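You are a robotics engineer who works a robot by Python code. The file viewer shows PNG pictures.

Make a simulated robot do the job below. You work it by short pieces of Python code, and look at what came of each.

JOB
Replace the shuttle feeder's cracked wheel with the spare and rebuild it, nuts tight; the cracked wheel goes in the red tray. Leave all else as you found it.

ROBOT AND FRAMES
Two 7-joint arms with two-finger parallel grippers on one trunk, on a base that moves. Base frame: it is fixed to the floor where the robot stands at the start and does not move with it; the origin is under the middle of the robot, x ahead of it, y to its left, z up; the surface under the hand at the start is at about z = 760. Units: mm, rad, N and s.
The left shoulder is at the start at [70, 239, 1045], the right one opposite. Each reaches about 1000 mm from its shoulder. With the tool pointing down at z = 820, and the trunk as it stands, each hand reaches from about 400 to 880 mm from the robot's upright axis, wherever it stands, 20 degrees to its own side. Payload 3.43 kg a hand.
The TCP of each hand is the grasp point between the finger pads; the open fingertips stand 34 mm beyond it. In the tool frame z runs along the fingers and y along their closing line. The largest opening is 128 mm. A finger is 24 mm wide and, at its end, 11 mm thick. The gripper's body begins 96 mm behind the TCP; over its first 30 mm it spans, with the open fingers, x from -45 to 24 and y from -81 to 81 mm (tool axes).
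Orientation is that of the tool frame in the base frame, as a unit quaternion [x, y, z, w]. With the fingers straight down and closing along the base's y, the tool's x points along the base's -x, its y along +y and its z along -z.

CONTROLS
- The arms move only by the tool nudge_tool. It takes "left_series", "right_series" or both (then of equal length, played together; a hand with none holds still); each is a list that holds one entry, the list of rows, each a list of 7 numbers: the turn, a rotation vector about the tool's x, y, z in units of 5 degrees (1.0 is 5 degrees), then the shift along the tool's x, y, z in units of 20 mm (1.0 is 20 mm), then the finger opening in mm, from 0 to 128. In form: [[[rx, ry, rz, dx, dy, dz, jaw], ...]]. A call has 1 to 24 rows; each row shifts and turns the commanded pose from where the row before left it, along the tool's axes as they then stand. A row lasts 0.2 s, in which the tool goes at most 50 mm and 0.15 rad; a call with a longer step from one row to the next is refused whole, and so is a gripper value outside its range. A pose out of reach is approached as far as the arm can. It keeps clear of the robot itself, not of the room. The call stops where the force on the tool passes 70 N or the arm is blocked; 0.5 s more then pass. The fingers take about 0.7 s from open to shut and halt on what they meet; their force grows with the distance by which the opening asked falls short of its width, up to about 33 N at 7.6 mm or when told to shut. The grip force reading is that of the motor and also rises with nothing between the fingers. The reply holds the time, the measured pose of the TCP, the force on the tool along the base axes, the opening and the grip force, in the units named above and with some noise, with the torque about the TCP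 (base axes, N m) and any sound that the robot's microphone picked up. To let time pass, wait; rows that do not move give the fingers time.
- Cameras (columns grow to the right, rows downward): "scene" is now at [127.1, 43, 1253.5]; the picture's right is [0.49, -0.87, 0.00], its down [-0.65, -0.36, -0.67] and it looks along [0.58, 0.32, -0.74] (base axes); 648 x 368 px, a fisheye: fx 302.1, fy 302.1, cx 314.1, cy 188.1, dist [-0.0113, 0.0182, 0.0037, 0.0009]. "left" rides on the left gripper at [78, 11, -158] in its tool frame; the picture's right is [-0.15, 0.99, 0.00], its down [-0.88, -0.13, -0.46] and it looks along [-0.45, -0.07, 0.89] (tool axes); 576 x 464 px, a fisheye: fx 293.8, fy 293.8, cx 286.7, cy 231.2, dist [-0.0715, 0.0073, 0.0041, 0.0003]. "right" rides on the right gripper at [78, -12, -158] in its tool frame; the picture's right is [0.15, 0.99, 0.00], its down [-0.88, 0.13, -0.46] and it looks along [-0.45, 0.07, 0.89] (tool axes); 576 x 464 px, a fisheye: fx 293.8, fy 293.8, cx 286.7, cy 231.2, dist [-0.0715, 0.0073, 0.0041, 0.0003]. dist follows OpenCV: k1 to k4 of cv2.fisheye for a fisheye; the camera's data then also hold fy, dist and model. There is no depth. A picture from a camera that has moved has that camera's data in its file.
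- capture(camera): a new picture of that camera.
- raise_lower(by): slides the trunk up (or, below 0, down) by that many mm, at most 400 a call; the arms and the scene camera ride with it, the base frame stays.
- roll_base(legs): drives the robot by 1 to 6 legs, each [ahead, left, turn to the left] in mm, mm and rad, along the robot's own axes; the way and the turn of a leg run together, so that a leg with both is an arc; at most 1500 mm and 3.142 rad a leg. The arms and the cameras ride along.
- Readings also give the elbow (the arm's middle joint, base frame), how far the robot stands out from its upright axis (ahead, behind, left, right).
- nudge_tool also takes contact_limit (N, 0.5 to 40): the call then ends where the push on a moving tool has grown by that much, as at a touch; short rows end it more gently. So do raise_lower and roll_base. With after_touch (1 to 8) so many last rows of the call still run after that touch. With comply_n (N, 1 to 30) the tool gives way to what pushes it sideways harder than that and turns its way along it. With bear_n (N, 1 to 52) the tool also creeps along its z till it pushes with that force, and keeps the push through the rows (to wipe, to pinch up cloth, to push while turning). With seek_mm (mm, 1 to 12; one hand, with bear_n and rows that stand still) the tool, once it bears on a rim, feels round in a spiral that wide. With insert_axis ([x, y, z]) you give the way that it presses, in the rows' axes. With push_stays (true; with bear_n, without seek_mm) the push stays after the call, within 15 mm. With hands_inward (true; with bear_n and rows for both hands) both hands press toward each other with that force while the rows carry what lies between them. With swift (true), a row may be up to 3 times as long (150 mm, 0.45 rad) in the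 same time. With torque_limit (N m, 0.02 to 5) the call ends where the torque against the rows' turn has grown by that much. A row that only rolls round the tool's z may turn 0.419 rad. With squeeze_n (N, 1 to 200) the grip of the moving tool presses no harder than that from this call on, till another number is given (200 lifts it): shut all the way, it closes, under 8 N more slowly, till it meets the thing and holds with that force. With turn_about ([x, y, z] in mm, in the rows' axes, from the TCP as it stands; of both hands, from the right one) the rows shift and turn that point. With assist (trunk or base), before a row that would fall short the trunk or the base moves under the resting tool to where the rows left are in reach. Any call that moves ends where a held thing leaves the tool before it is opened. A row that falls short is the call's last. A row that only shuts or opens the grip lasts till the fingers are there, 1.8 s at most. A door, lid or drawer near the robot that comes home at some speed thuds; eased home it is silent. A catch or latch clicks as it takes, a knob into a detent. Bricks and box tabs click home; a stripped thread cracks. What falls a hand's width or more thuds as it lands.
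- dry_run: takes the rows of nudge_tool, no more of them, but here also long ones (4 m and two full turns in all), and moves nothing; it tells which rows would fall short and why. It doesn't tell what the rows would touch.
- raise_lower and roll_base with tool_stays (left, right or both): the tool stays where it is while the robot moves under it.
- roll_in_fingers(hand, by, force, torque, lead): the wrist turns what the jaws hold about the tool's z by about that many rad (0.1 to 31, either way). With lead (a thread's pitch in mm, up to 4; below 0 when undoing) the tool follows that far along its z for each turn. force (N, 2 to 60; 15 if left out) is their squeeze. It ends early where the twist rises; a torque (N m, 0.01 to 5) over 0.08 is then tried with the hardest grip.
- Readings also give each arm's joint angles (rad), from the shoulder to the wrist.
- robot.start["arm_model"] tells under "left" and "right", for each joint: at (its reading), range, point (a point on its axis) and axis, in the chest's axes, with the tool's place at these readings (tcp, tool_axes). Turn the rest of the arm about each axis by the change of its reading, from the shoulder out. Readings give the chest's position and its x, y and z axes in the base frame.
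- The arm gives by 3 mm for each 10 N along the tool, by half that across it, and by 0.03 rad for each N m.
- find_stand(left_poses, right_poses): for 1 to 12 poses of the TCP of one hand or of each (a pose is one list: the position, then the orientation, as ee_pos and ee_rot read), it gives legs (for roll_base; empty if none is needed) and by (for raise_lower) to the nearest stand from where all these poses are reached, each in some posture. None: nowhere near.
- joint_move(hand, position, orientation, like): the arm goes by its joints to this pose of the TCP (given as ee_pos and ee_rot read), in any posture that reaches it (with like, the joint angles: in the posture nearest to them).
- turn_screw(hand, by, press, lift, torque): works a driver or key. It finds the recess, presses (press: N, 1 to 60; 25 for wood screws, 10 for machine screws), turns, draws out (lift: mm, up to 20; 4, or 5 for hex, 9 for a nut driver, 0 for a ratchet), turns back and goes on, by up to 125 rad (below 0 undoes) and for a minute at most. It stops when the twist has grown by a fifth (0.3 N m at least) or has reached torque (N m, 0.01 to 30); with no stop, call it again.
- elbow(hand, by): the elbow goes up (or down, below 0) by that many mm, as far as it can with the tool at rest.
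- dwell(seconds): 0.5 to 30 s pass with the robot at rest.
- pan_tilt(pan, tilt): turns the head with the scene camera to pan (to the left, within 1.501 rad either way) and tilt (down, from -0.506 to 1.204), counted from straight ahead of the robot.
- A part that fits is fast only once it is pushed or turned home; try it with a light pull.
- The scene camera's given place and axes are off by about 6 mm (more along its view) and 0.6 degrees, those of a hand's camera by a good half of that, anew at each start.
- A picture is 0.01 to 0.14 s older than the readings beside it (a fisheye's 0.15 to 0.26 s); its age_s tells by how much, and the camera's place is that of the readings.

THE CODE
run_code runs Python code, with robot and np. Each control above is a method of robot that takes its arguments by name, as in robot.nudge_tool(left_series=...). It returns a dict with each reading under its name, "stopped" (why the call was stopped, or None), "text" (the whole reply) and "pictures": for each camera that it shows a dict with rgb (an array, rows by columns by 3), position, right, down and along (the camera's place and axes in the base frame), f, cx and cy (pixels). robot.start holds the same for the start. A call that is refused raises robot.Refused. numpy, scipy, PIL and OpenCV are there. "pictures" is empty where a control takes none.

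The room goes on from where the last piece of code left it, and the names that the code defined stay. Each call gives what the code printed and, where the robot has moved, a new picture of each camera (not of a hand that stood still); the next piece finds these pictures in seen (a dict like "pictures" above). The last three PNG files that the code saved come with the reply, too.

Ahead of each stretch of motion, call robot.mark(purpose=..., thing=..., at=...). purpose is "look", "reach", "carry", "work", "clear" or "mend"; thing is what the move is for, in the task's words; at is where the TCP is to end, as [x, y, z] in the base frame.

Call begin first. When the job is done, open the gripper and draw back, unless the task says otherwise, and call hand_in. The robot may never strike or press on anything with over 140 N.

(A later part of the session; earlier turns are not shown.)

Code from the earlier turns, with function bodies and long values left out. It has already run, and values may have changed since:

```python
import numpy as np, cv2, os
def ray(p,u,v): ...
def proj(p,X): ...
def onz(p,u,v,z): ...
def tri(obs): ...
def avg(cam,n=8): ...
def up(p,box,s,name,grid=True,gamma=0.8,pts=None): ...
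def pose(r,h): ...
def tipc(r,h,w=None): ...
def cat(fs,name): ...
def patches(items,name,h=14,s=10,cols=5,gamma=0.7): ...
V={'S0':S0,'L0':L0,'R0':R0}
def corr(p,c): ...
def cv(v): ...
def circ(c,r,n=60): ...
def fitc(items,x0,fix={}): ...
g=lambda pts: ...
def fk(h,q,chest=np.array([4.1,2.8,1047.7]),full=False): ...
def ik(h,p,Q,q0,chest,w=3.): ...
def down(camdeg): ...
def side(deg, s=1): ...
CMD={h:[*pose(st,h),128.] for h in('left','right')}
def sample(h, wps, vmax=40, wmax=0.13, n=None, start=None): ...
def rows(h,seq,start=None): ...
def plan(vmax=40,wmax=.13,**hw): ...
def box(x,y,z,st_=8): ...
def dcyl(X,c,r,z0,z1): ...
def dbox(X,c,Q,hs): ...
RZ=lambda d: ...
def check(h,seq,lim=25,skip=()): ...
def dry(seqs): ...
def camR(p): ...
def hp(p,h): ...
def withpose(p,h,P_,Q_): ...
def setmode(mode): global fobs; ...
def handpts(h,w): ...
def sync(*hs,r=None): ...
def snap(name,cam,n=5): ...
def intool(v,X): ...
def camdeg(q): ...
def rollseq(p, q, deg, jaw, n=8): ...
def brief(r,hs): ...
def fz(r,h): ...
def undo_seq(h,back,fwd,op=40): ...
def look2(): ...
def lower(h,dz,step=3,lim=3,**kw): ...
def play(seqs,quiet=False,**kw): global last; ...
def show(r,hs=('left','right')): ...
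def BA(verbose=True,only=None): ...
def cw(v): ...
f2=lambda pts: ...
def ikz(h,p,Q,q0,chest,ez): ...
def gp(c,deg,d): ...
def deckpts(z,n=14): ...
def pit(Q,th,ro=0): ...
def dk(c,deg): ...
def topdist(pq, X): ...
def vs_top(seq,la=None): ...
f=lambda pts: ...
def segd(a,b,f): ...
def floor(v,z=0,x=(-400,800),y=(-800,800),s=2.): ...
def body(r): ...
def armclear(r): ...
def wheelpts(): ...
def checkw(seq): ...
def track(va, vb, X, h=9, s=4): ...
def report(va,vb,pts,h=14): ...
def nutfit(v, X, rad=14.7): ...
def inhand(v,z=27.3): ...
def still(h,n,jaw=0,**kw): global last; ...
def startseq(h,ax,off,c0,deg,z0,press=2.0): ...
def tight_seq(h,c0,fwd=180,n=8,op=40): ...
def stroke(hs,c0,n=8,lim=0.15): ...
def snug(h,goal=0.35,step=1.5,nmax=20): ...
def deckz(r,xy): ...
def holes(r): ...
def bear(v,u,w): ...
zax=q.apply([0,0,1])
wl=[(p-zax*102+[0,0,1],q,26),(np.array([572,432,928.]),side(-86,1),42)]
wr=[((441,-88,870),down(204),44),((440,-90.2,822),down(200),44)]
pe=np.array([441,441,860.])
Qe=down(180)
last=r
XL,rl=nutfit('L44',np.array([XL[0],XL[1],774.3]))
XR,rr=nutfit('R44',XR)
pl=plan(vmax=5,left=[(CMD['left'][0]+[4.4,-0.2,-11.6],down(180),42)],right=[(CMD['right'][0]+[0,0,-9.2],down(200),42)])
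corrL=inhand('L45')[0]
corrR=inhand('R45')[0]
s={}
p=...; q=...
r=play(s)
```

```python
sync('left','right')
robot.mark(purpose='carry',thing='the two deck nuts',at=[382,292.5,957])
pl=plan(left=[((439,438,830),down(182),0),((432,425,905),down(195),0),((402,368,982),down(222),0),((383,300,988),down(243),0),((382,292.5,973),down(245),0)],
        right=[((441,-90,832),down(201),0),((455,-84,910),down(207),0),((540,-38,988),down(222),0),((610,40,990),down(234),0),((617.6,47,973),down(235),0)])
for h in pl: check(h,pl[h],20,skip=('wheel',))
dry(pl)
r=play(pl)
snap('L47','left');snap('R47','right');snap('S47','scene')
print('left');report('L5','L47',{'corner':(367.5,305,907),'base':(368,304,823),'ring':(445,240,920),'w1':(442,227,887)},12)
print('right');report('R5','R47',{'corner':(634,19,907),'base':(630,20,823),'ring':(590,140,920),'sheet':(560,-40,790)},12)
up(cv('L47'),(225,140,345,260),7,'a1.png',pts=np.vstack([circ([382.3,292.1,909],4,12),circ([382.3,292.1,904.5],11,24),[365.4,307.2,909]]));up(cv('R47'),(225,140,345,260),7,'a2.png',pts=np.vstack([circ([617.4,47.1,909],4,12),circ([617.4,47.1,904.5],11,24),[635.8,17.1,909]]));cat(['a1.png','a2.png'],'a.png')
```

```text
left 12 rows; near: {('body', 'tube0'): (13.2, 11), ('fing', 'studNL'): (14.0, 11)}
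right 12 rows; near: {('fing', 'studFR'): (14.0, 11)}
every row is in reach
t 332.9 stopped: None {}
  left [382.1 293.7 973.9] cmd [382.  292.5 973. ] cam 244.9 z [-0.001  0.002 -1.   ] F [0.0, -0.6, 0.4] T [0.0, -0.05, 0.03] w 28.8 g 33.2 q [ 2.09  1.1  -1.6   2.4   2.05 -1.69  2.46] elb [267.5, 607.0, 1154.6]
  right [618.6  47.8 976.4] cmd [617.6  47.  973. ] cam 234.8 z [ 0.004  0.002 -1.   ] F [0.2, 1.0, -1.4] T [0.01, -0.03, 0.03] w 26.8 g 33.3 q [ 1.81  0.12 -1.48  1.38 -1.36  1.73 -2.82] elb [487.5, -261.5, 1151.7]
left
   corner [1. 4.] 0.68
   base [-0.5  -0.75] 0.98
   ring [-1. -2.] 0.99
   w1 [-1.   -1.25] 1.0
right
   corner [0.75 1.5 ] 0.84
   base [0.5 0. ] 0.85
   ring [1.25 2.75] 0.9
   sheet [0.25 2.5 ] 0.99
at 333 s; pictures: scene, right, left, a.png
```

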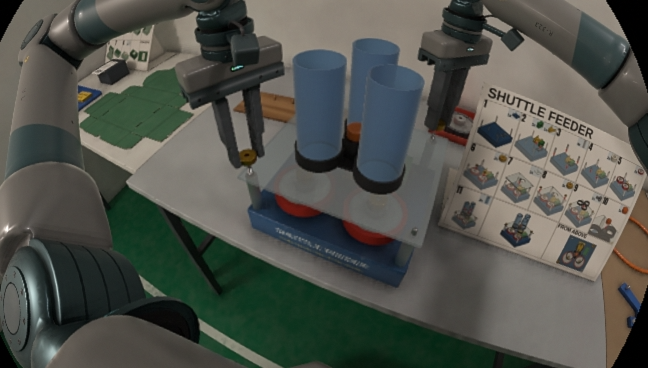

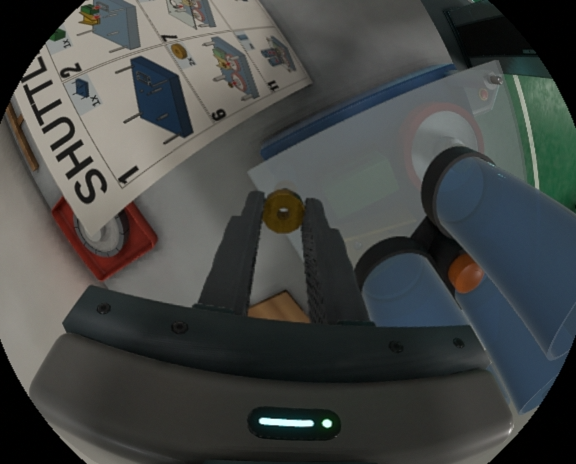

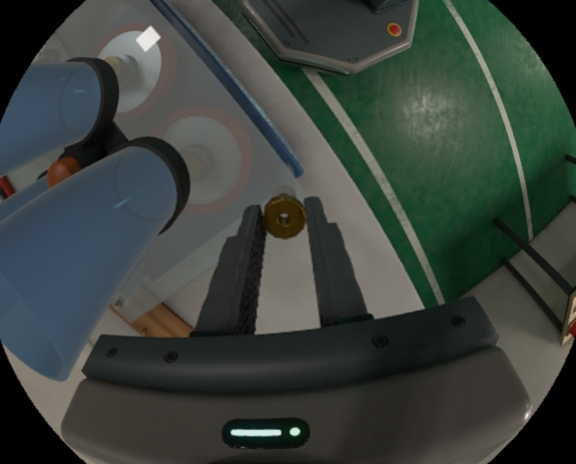

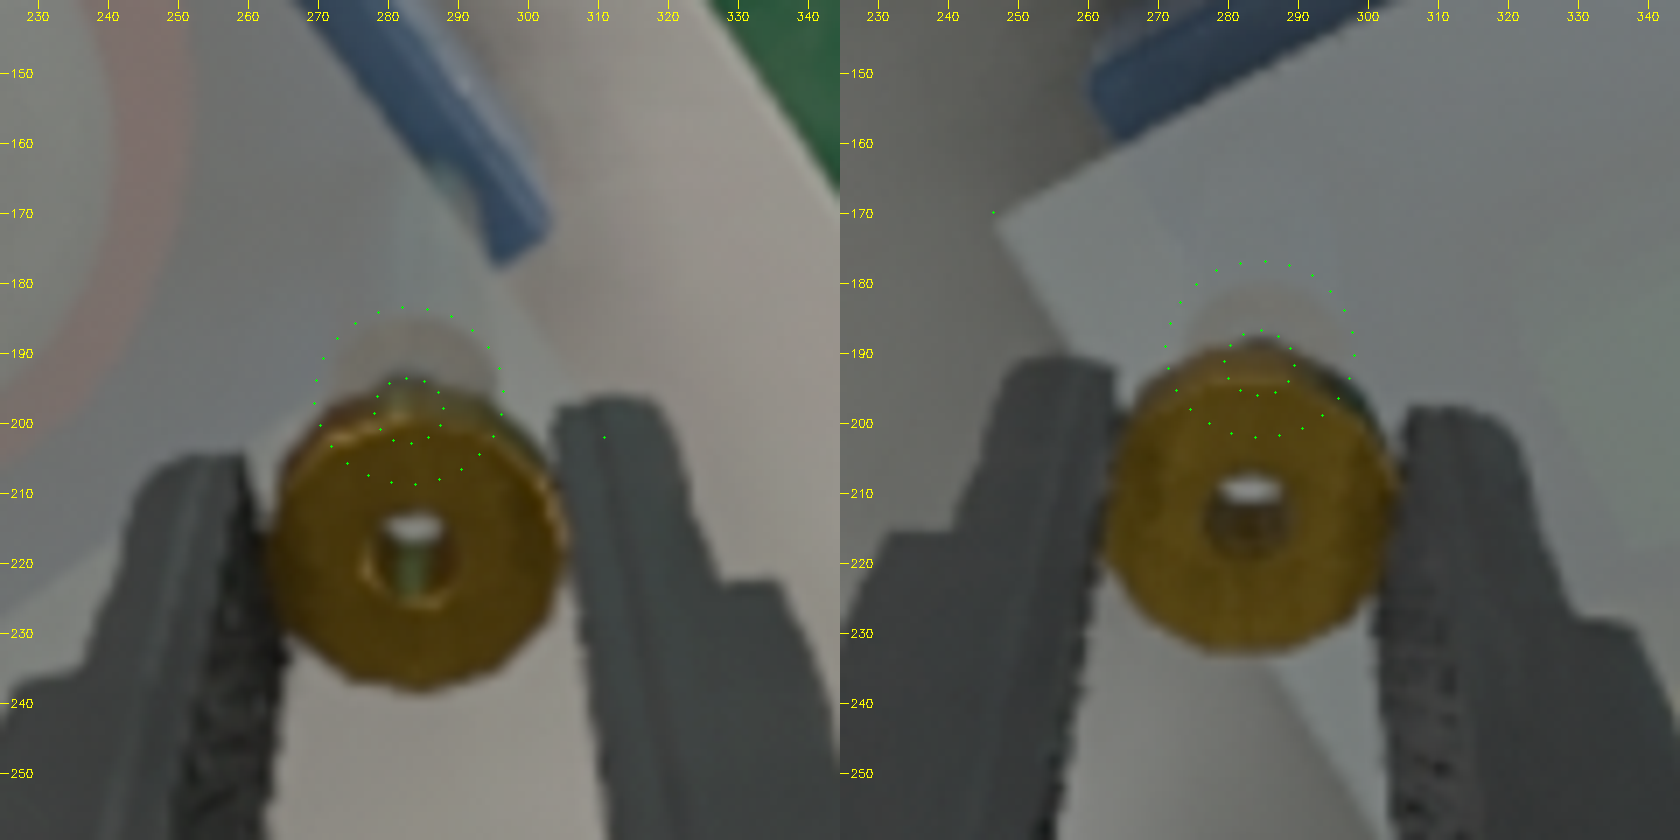

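```python
pl=plan(vmax=3,left=[(CMD['left'][0]+[-0.4,-1.6,-5.5],down(245),0)],right=[(CMD['right'][0]+[0,0.1,-7.5],down(235),0)])
r=play(pl,contact_limit=4)
snap('L48','left');snap('R48','right')
print('left');report('L5','L48',{'base':(368,304,823),'ring':(445,240,920),'w1':(442,227,887)},12)
print('right');report('R5','R48',{'corner':(634,19,907),'base':(630,20,823),'ring':(590,140,920),'sheet':(560,-40,790)},12)
up(cv('L48'),(245,165,325,245),10,'a1.png',pts=np.vstack([circ([382.3,292.1,904.5],10,24)]));up(cv('R48'),(235,160,325,240),10,'a2.png',pts=np.vstack([circ([617.4,47.1,904.5],10,24),[635.8,17.1,909]]));cat(['a1.png','a2.png'],'a.png')
```

```text
t 334.3 stopped: None {}
  left [380.5 291.2 968.7] cmd [381.6 290.9 967.5] cam 244.8 z [-0.001  0.002 -1.   ] F [-0.4, -0.3, -1.2] T [0.01, 0.02, -0.03] w 28.8 g 33.0 q [ 2.09  1.1  -1.61  2.41  2.04 -1.68  2.47] elb [268.0, 606.8, 1150.0]
  right [617.5  46.6 967.8] cmd [617.6  47.1 965.5] cam 234.6 z [ 0.006  0.001 -1.   ] F [0.4, -0.7, 0.0] T [0.01, -0.01, -0.03] w 26.8 g 33.0 q [ 1.8   0.13 -1.48  1.4  -1.37  1.72 -2.81] elb [490.1, -268.0, 1145.4]
left
   base [ 0. -1.] 0.96
   ring [-1.  -2.5] 0.99
   w1 [-0.75 -2.  ] 1.0
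right
   corner [0.5 0. ] 0.84
   base [ 0.   -1.25] 0.9
   ring [ 0.25 -1.  ] 0.93
   sheet [0. 1.] 0.99
at 334 s; pictures: scene, right, left, a.png
```

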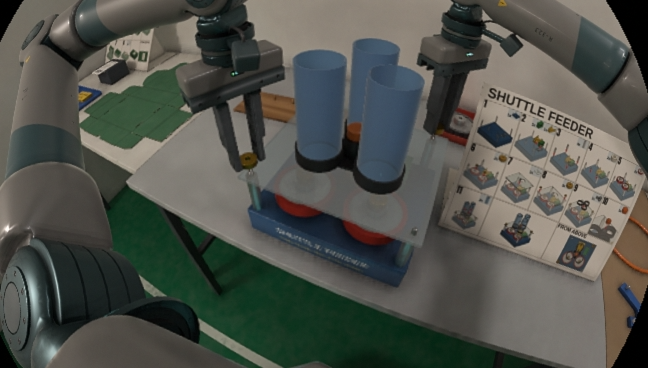

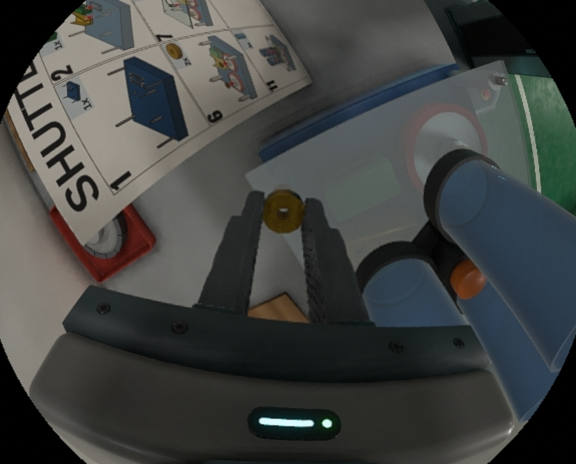

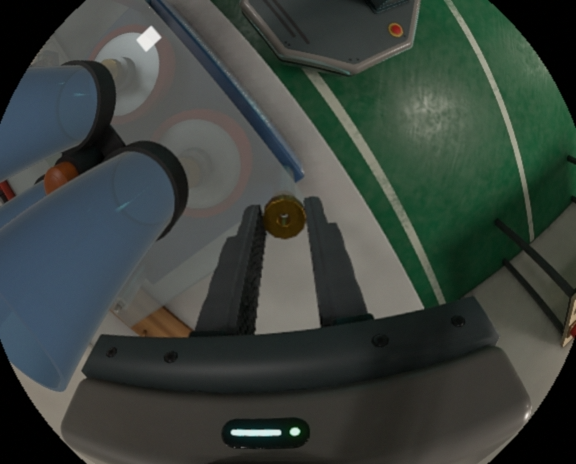

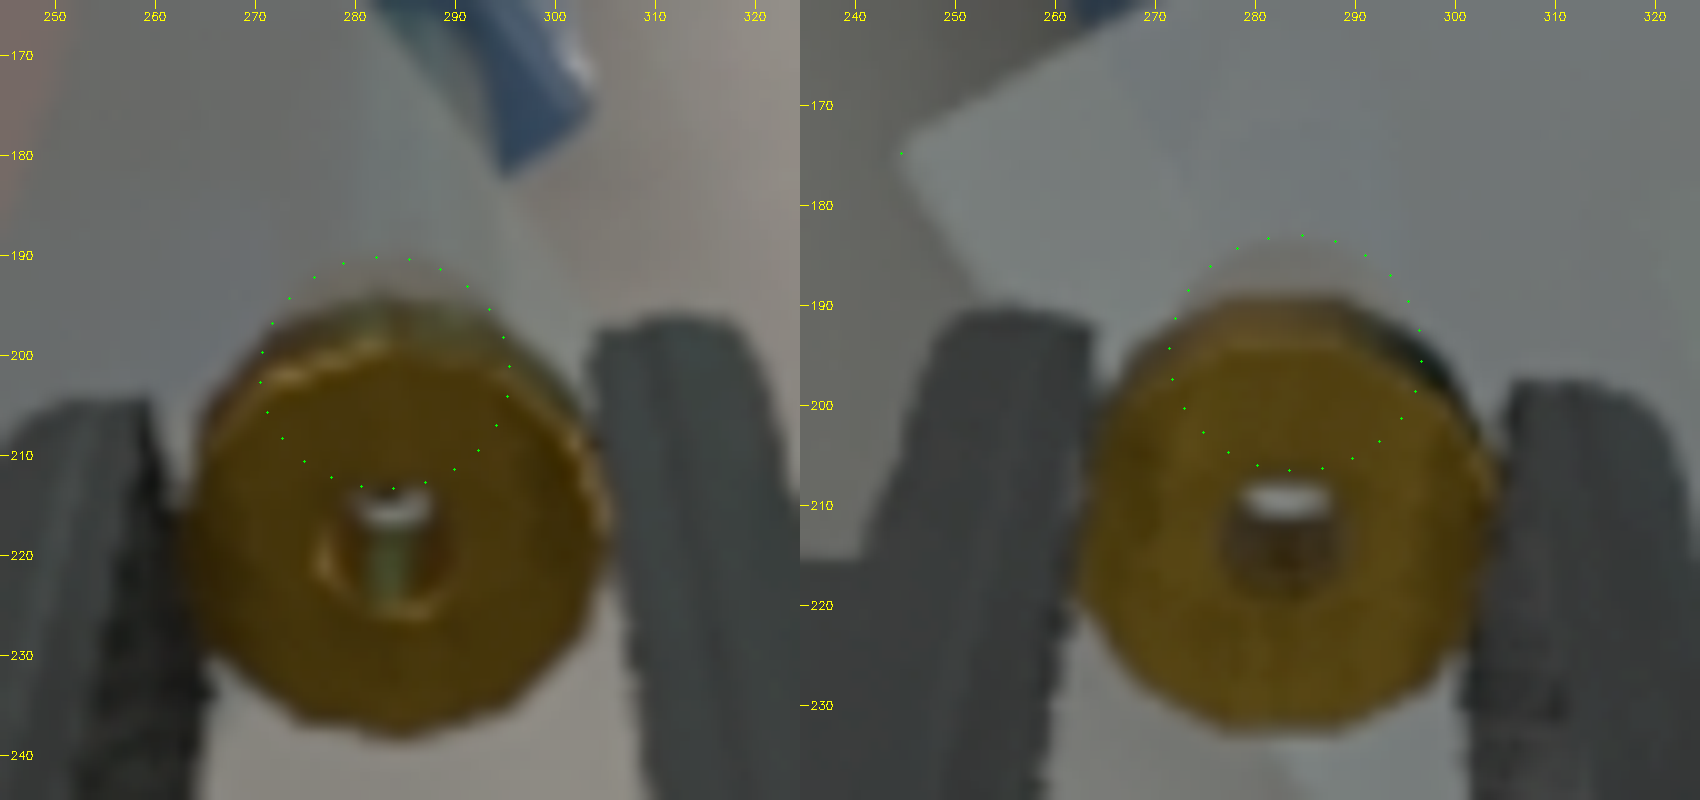

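```python
r=play({'left':[(CMD['left'][0]+[0.9,0.5,-1],down(245),0)],'right':[(CMD['right'][0]+[0.3,0.2,-0.3],down(235),0)]},quiet=True)
r=still('right',5,bear_n=7,seek_mm=3);sync('right');show(r,('right',))
r=still('left',5,bear_n=7,seek_mm=3);sync('left');show(r,('left',))
snap('L49','left');snap('R49','right')
up(cv('L49'),(245,165,325,245),10,'a1.png');up(cv('R49'),(235,160,325,240),10,'a2.png');cat(['a1.png','a2.png'],'a.png')
```

```text
t 342.1 stopped: stopped in row 5 (right hand): it sank and bears again, or is held from two sides; the commanded pose is now t {}
  right [617.3  47.5 955.9] cmd [617.3  47.5 955.9] cam 235.4 z [ 0.    -0.004 -1.   ] F [-0.58, 1.85, 5.03] T [0.01, 0.0, 0.01] w 26.8 g 33.3 q [ 1.78  0.13 -1.48  1.4  -1.38  1.72 -2.83] elb [493.3, -263.0, 1134.9]
  extra {'the right tool went since the first touch': [0.3, 0.3, -0.1]}
t 357.3 stopped: stopped in row 5 (left hand): it sank and bears again, or is held from two sides; the commanded pose is now th {}
  left [381.4 293.5 953.9] cmd [381.4 293.5 953.9] cam 247.0 z [ 0.008 -0.016 -1.   ] F [0.74, 1.12, 4.74] T [-0.05, -0.08, -0.01] w 28.8 g 32.7 q [ 2.04  1.13 -1.59  2.43  2.   -1.66  2.49] elb [265.8, 613.9, 1134.6]
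  extra {'the left tool went since the first touch': [-0.2, 0.7, -1.0]}
at 357 s; pictures: scene, right, left, a.png
```

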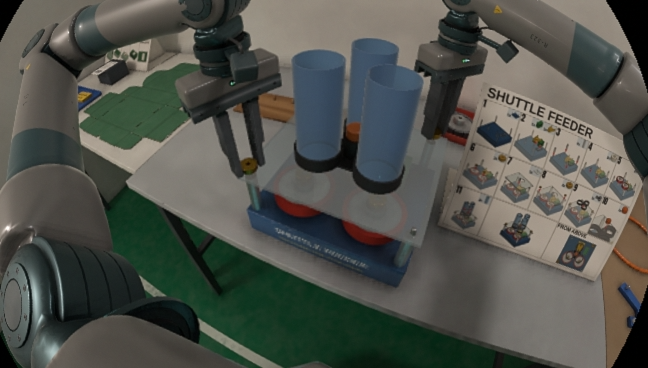

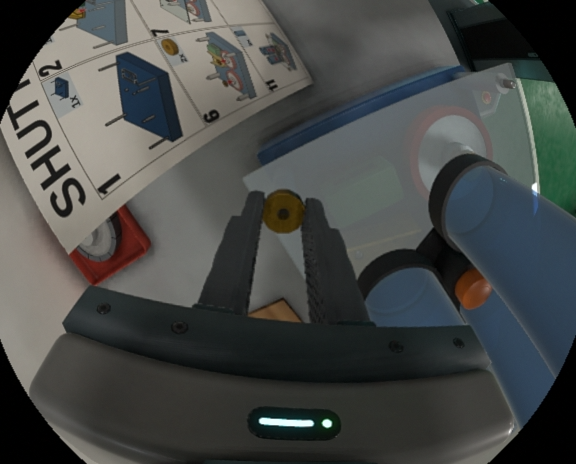

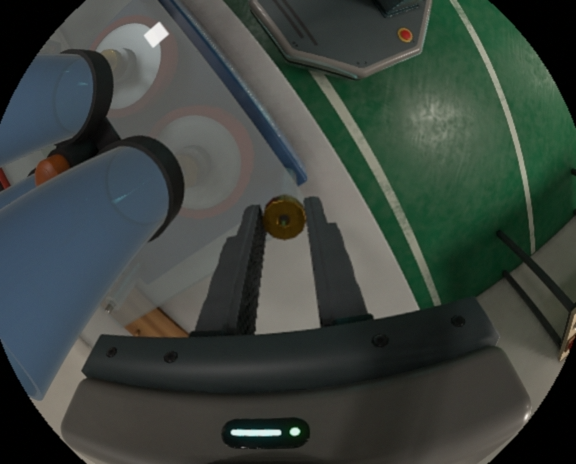

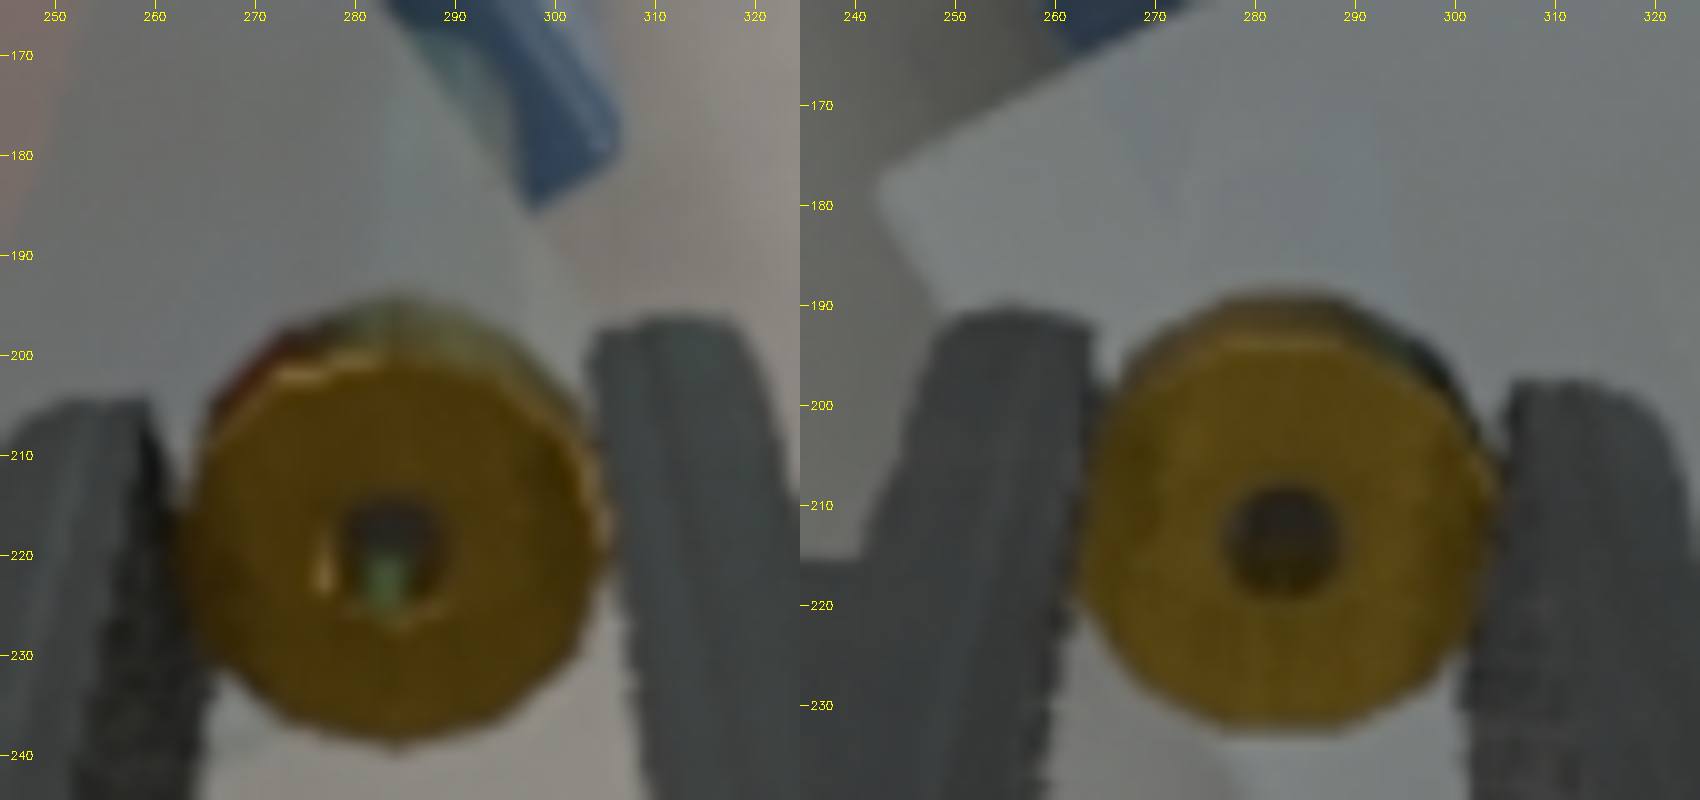

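```python
robot.mark(purpose='work',thing='screw on both deck nuts',at=[382,292.5,950])
AXS={'left':np.array([381.9,292.8]),'right':np.array([617.4,47.5])}
pl={'left':startseq('left',AXS['left'],0,247,180,953.9,1.8),'right':startseq('right',AXS['right'],0,235.4,180,955.9,1.8)}
TURN={'left':180,'right':180}
r=play(pl,torque_limit=0.2)
assert not r['stopped']
ZT={h:pose(r,h)[0][2] for h in pl}
r=play({h:[(CMD[h][0]+[0,0,5.0],CMD[h][1],0)]*3 for h in pl})
```

```text
t 362.4 stopped: None {}
  left [382.1 292.1 953.2] cmd [381.9 292.8 951.5] cam 67.0 z [-0.004 -0.001 -1.   ] F [-0.4, -3.6, 4.2] T [-0.06, 0.25, 0.06] w 28.7 g 32.9 q [ 1.76  1.1  -1.27  2.43  1.99 -1.8  -0.58] elb [294.6, 606.6, 1095.2]
  right [617.4  46.9 956. ] cmd [617.4  47.5 953.5] cam 55.2 z [ 0.002  0.001 -1.   ] F [1.1, -3.4, 1.8] T [0.02, -0.05, 0.02] w 26.8 g 33.3 q [ 1.94  0.12 -1.74  1.4  -1.19  1.52  0.27] elb [475.0, -262.8, 1194.8]
t 363.0 stopped: None {}
  left [382.1 292.2 953.2] cmd [381.9 292.8 956.5] cam 66.9 z [-0.003 -0.002 -1.   ] F [-1.25, -5.73, -9.36] T [-0.12, 0.06, 0.01] w 28.7 g 32.9 q [ 1.76  1.1  -1.27  2.43  2.   -1.8  -0.58] elb [294.6, 606.6, 1095.2]
  right [617.5  46.9 956. ] cmd [617.4  47.5 958.5] cam 55.1 z [ 0.  0. -1.] F [-1.76, -2.68, -5.05] T [0.02, -0.1, 0.01] w 26.8 g 32.8 q [ 1.94  0.12 -1.74  1.41 -1.19  1.52  0.27] elb [472.2, -263.5, 1198.3]
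at 363 s; pictures: scene, right, left
```

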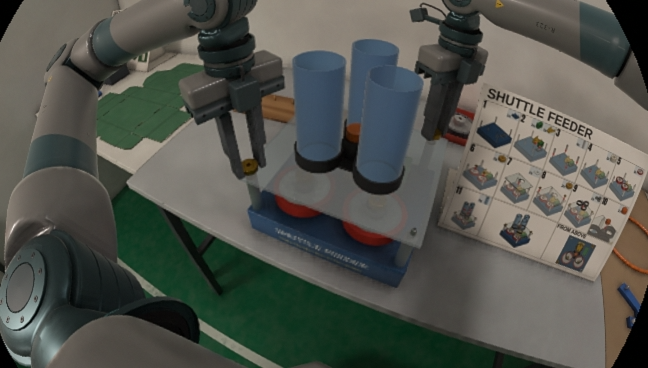

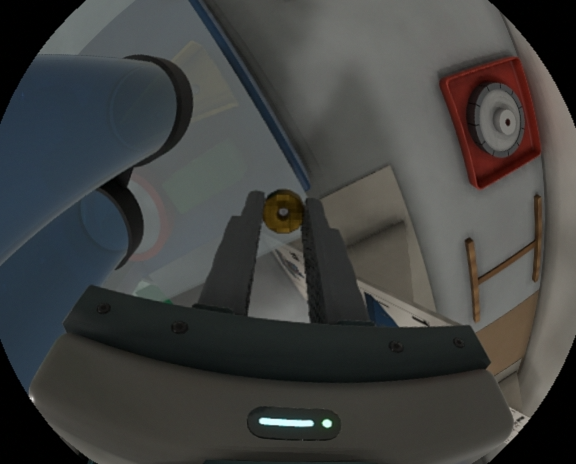

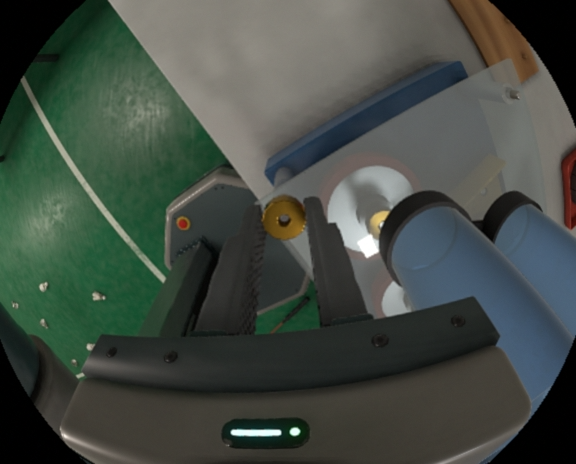

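```python
AXS={'left':np.array([381.9,292.5]),'right':np.array([617.4,47.2])};ZT={'left':953.8,'right':955.3}
C0={'left':247,'right':235.4}
for k in range(5):
    r=stroke(['left','right'],C0,n=8,lim=0.15)
    if r['stopped']: break
if not r['stopped']:
    r=stroke(['left','right'],C0,n=12,lim=0.15)
show(r)
snap('L50','left',3);snap('R50','right',3)
up(cv('L50'),(245,165,325,245),10,'a1.png');up(cv('R50'),(235,160,325,240),10,'a2.png');cat(['a1.png','a2.png'],'a.png')
```

```text
t 368.8 None | left 360 [381.5, 291.5, 954.2] F[-2.0, -2.6, -0.1] T[-0.03, 0.0, 0.01] w28.7 | right 360 [617.8, 47.3, 955.6] F[2.6, -1.2, -1.0] T[0.08, -0.24, 0.01] w26.8
t 374.5 None | left 540 [382.2, 292.0, 954.5] F[-1.6, -0.9, 0.4] T[-0.17, -0.1, 0.04] w28.7 | right 540 [617.5, 47.9, 954.9] F[-0.4, -2.6, 0.9] T[-0.02, -0.05, 0.03] w26.8
t 380.2 None | left 720 [381.6, 292.7, 953.3] F[-2.0, -6.1, 0.7] T[-0.27, -0.12, 0.06] w28.7 | right 720 [617.5, 47.1, 955.0] F[1.6, -2.9, -0.5] T[0.02, -0.05, 0.05] w26.8
t 386.0 None | left 900 [381.9, 293.2, 952.9] F[0.0, -1.3, 0.2] T[-0.01, -0.02, 0.06] w28.3 | right 900 [617.1, 46.3, 953.3] F[0.2, -4.7, -0.2] T[0.01, -0.07, 0.04] w26.8
t 391.7 None | left 1080 [382.5, 293.0, 952.1] F[0.9, -3.6, 0.1] T[-0.23, -0.13, 0.02] w28.3 | right 1080 [616.2, 45.0, 952.2] F[-1.7, -2.5, 2.7] T[0.02, -0.06, 0.02] w26.8
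t 398.3 None | left 1260 [382.2, 291.6, 951.7] F[0.4, -3.9, 0.6] T[-0.21, -0.17, 0.01] w28.3 | right 1260 [617.7, 47.1, 952.4] F[-2.6, -2.0, 0.0] T[0.03, -0.03, 0.04] w26.8
t 398.3 stopped: None {}
  left [382.2 291.6 951.7] cmd [381.9 292.5 950. ] cam 66.7 z [-0.001 -0.003 -1.   ] F [0.4, -3.9, 0.6] T [-0.21, -0.17, 0.01] w 28.3 g 33.2 q [ 1.76  1.1  -1.26  2.43  1.99 -1.81 -0.57] elb [294.4, 606.7, 1093.3]
  right [617.7  47.1 952.4] cmd [617.4  47.2 951.6] cam 55.5 z [-0.001  0.002 -1.   ] F [-2.6, -2.0, 0.0] T [0.03, -0.03, 0.04] w 26.8 g 33.0 q [ 1.92  0.13 -1.71  1.41 -1.21  1.53  0.27] elb [474.4, -262.4, 1185.5]
at 398 s; pictures: scene, right, a.png
```

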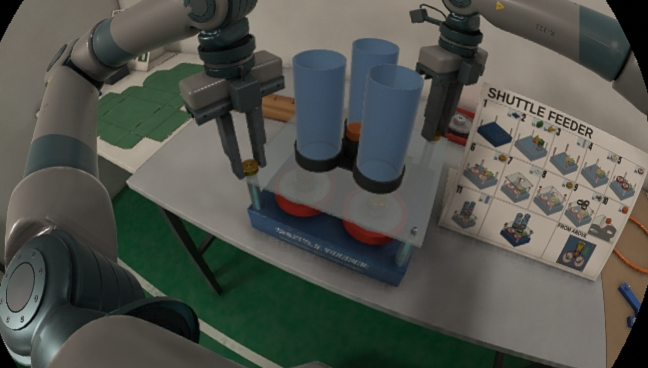

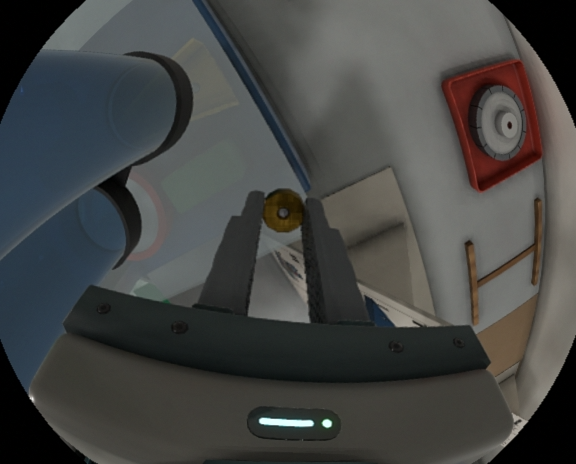

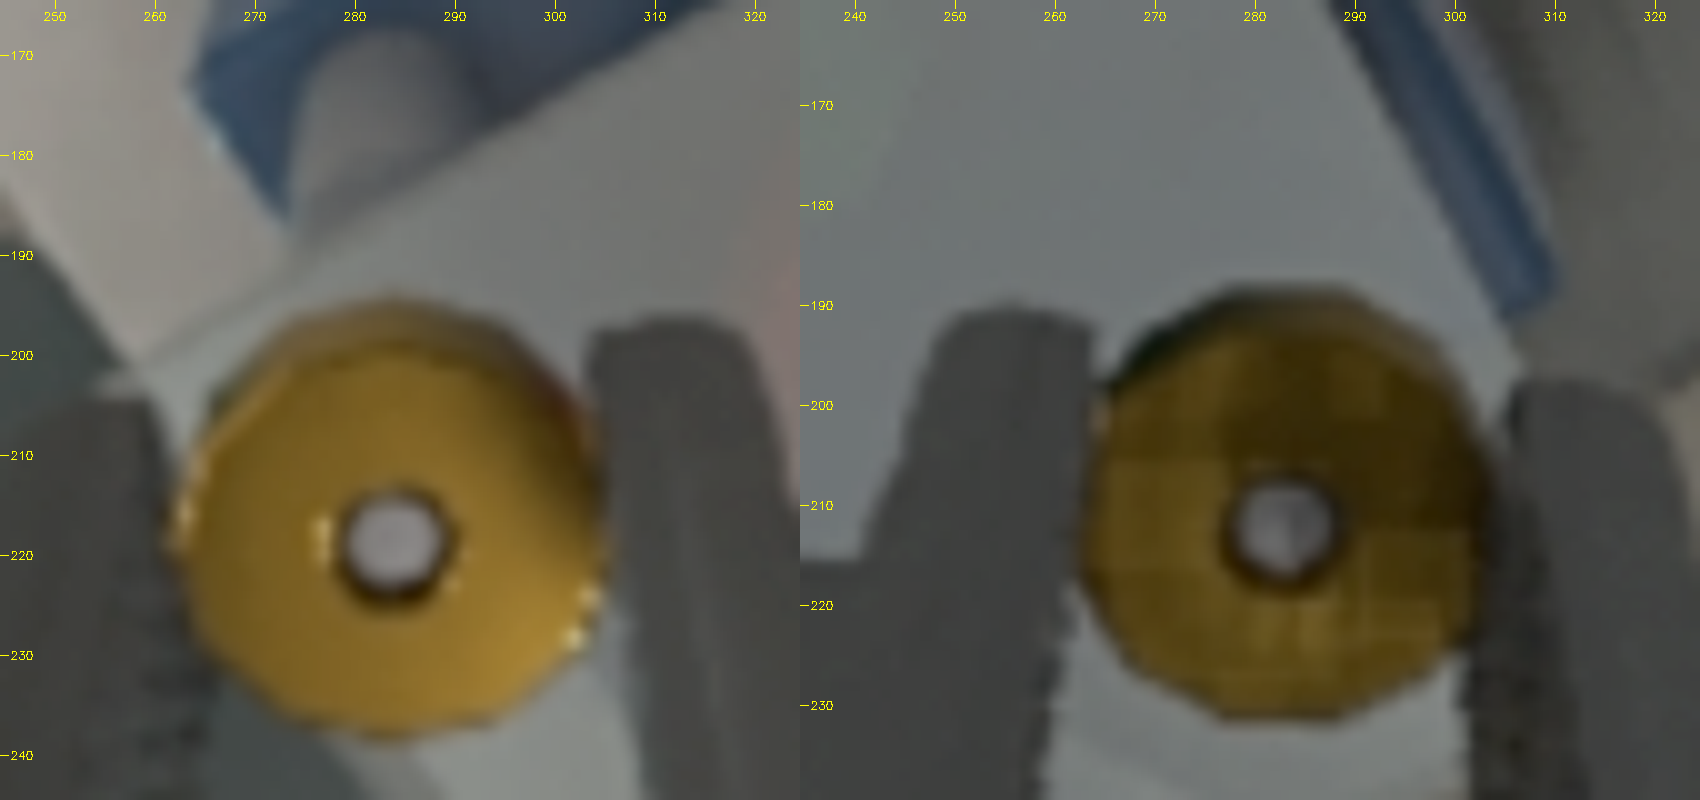

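```python
r=stroke(['left','right'],C0,n=14,lim=0.15)
show(r)
```

```text
t 405.2 None | left 1440 [382.1, 291.4, 950.4] F[-0.5, -4.1, 0.7] T[-0.19, -0.07, 0.1] w28.6 | right 1440 [617.1, 46.7, 953.1] F[-0.7, -4.1, -1.1] T[0.01, -0.05, 0.04] w26.8
t 405.2 stopped: None {}
  left [382.1 291.4 950.4] cmd [381.9 292.5 949.4] cam 66.8 z [ 0.003 -0.001 -1.   ] F [-0.5, -4.1, 0.7] T [-0.19, -0.07, 0.1] w 28.6 g 32.4 q [ 1.77  1.1  -1.28  2.43  1.98 -1.79 -0.58] elb [291.3, 607.7, 1094.9]
  right [617.1  46.7 953.1] cmd [617.4  47.2 950.9] cam 55.4 z [-0.002 -0.001 -1.   ] F [-0.7, -4.1, -1.1] T [0.01, -0.05, 0.04] w 26.8 g 33.3 q [ 1.91  0.13 -1.7   1.41 -1.23  1.54  0.28] elb [478.2, -265.5, 1182.2]
at 405 s; pictures: scene
```

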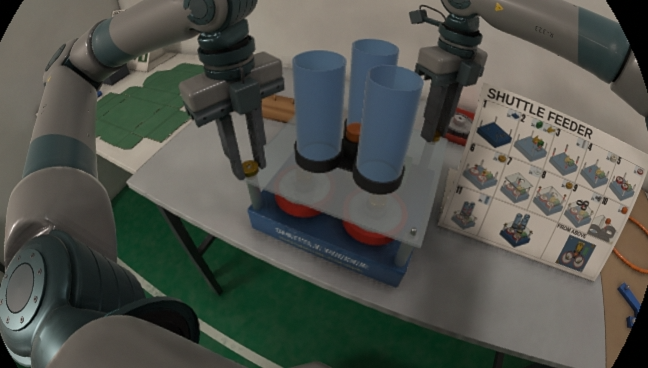

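```python
Tq={h:last[h+'_wrist_torque'][2] for h in('left','right')}
for k in range(14):
    s={}
    for h in Tq:
        if Tq[h]>=0.32: continue
        step=20 if Tq[h]<0.075 else float(np.clip((0.35-Tq[h])/0.009*0.7,3,16))
        p,q,j=CMD[h];s[h]=rollseq(p,q,-step,0,3);TURN[h]+=step
    if not s: break
    r=play(s,quiet=True)
    for h in s: Tq[h]=r[h+'_wrist_torque'][2]
    print(r['stopped'],{h:(round(TURN[h]),round(camdeg(pose(r,h)[1]),1),Tq[h],r[h+'_gripper_width']) for h in s})
    if r['stopped'] or min(camdeg(CMD[h][1]) if camdeg(CMD[h][1])<180 else camdeg(CMD[h][1])-360 for h in Tq)<-70: break
show(r)
snap('L51','left',3);snap('R51','right',3)
up(cv('L51'),(245,175,325,255),10,'a1.png');up(cv('R51'),(240,170,330,250),10,'a2.png');cat(['a1.png','a2.png'],'a.png')
```

```text
None {'left': (1456, np.float64(51.3), 0.21, 28.6), 'right': (1460, np.float64(35.7), 0.19, 26.8)}
None {'left': (1467, np.float64(40.9), 0.44, 28.5), 'right': (1472, np.float64(24.0), 0.39, 26.8)}
t 407.7 stopped: None {}
  left [382.2 291.6 950.4] cmd [381.9 292.5 949.4] cam 40.9 z [-0.004 -0.001 -1.   ] F [-1.4, -3.0, -0.6] T [-0.06, -0.03, 0.44] w 28.5 g 32.6 q [ 1.72  1.09 -1.23  2.43  1.99 -1.82 -1.02] elb [296.0, 604.4, 1088.4]
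  right [617.2  47.1 953. ] cmd [617.4  47.2 950.9] cam 24.0 z [-0.004 -0.001 -1.   ] F [0.6, -3.1, 0.5] T [0.13, 0.01, 0.39] w 26.8 g 33.0 q [ 1.95  0.12 -1.75  1.4  -1.18  1.51  0.82] elb [473.6, -261.2, 1196.6]
at 408 s; pictures: scene, right, left, a.png
```

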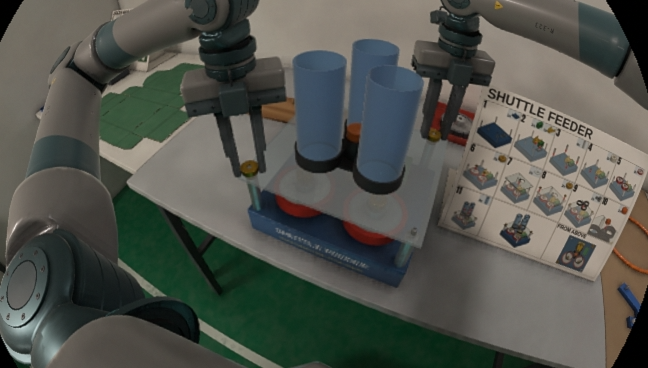

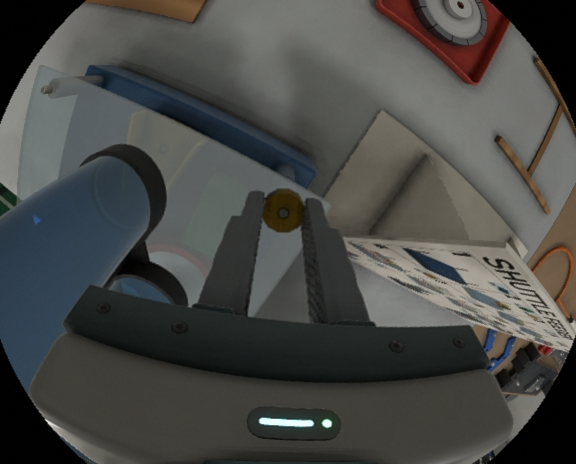

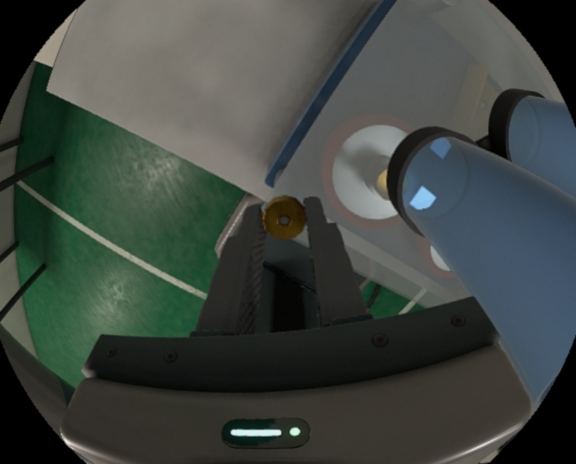

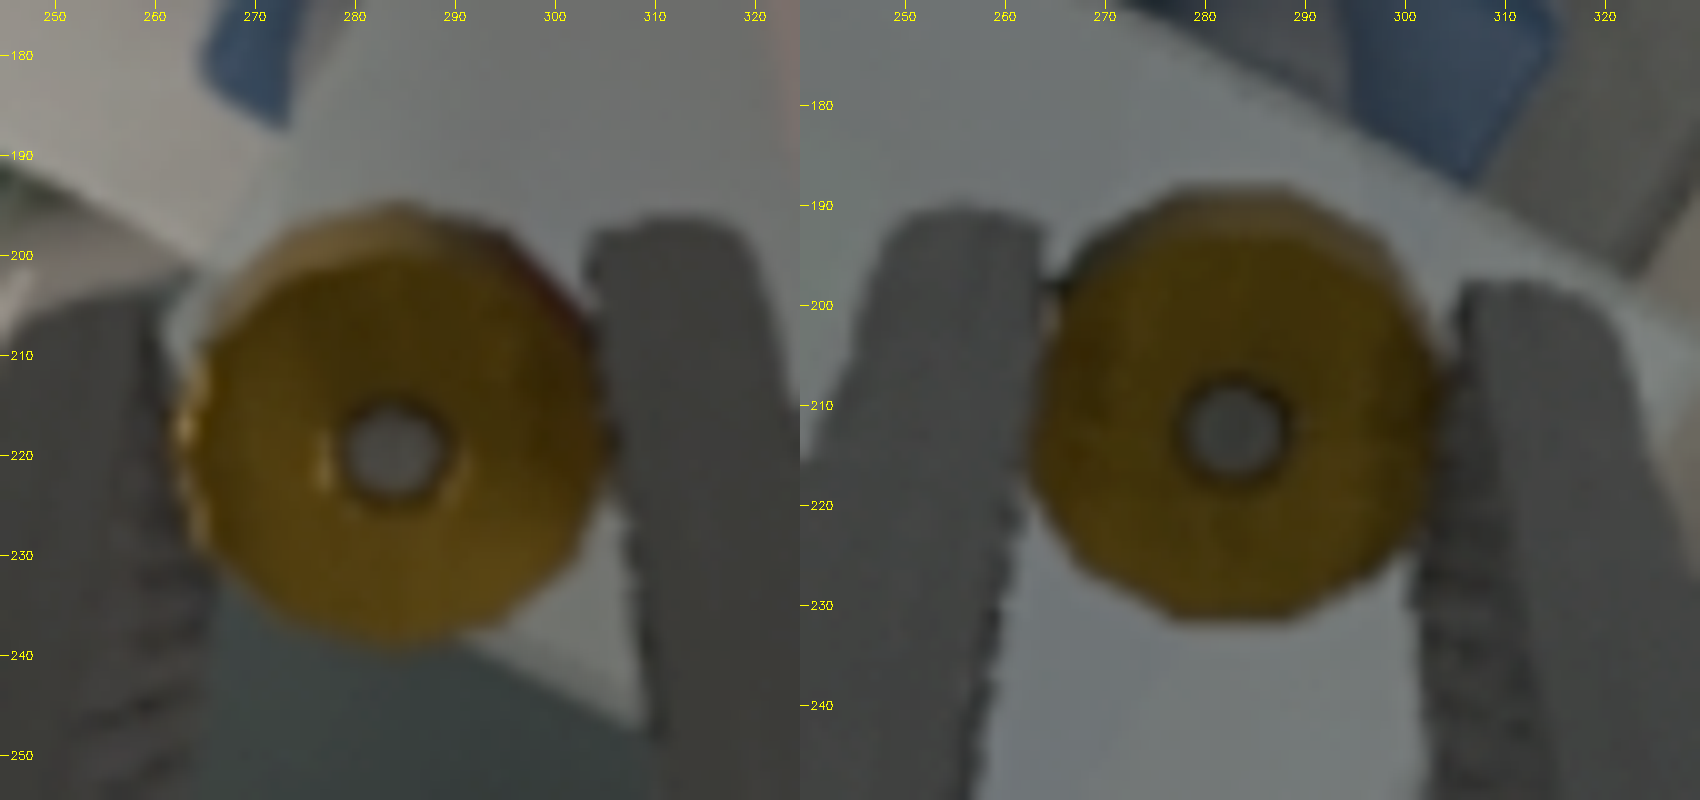

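```python
robot.mark(purpose='clear',thing='the shuttle feeder',at=[385,420,1050])
s0={h:[(CMD[h][0],CMD[h][1],46)] for h in('left','right')}
st_={h:[CMD[h][0],CMD[h][1],46] for h in s0}
wl=[(CMD['left'][0]+[0,0,35],CMD['left'][1],46),((380,360,1030),down(70),70),((390,440,1050),down(95),110)]
wr=[(CMD['right'][0]+[0,0,38],CMD['right'][1],46),((595,5,1075),down(50),70),((550,-70,1120),down(80),110)]
pl={'left':s0['left']+sample('left',wl,n=12,start=st_['left']),'right':s0['right']+sample('right',wr,n=12,start=st_['right'])}
for h in pl: check(h,pl[h],25,skip=('wheel',))
dry(pl)
r=play(pl)
snap('S52','scene',8);snap('L52','left');snap('R52','right')
up(V['S0'],(220,25,480,300),3.5,'a1.png');up(V['S52'],(220,25,480,300),3.5,'a2.png');cat(['a1.png','a2.png'],'a.png')
```

```text
left 13 rows; near: {('fing', 'deck'): (6.3, 0), ('fing', 'studNL'): (16.5, 0), ('body', 'tube0'): (16.1, 0)}
right 13 rows; near: {('fing', 'deck'): (7.8, 0), ('fing', 'studFR'): (17.9, 0)}
every row is in reach
t 411.2 stopped: None {}
  left [ 391.2  441.2 1052.2] cmd [ 390.  440. 1050.] cam 95.2 z [-0.004 -0.004 -1.   ] F [0.0, 0.2, 0.4] T [-0.02, 0.01, -0.02] w 109.7 g 0.0 q [ 2.35  1.34 -1.7   2.1   2.07 -2.01 -0.62] elb [174.1, 645.7, 1127.7]
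  right [ 552.7  -69.7 1121.6] cmd [ 550.  -70. 1120.] cam 80.3 z [ 0.001 -0.002 -1.   ] F [-0.2, 0.5, 0.1] T [-0.02, 0.01, -0.02] w 110.1 g 0.1 q [ 2.15  0.38 -1.56  1.56 -1.03  1.79 -0.17] elb [414.4, -368.6, 1262.2]
at 411 s; pictures: scene, right, left, a.png
```

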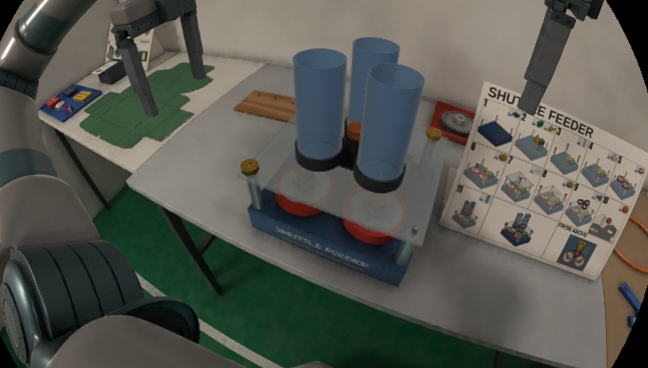

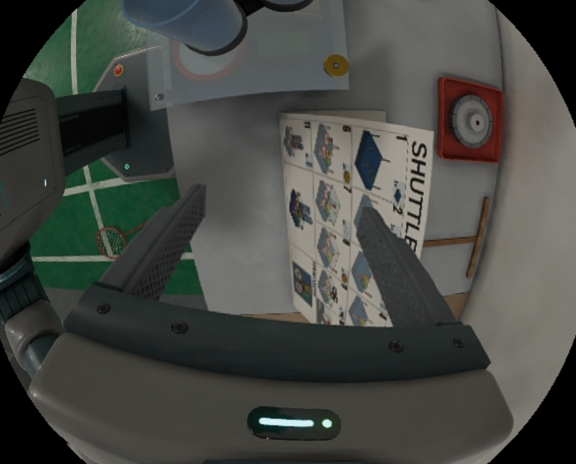

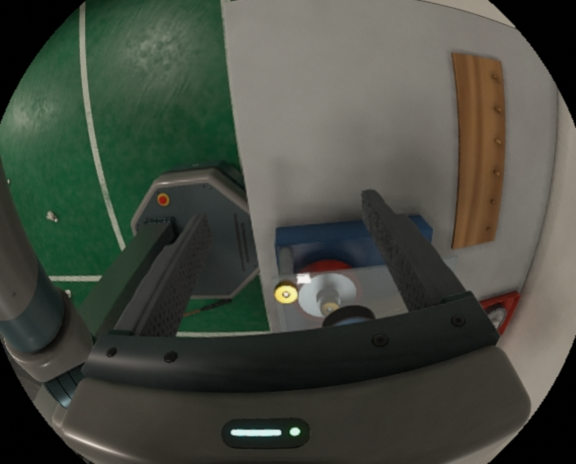

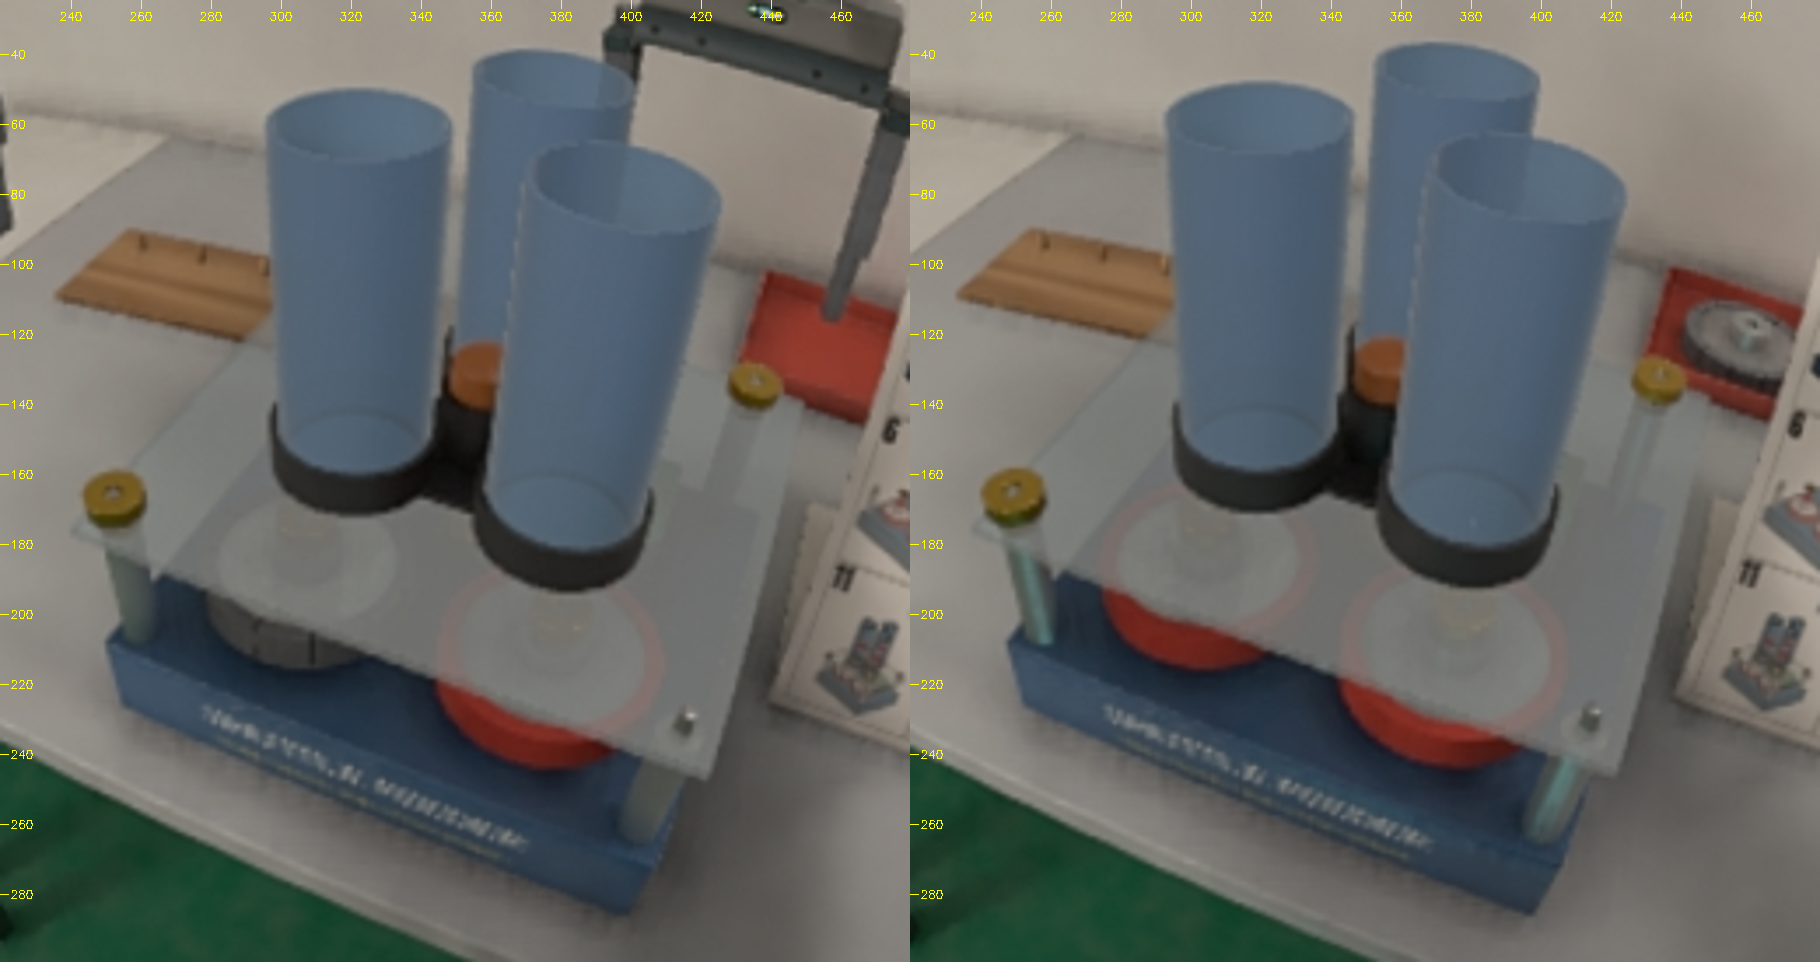

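Request:
hand_in()

```text
Handed in.
```

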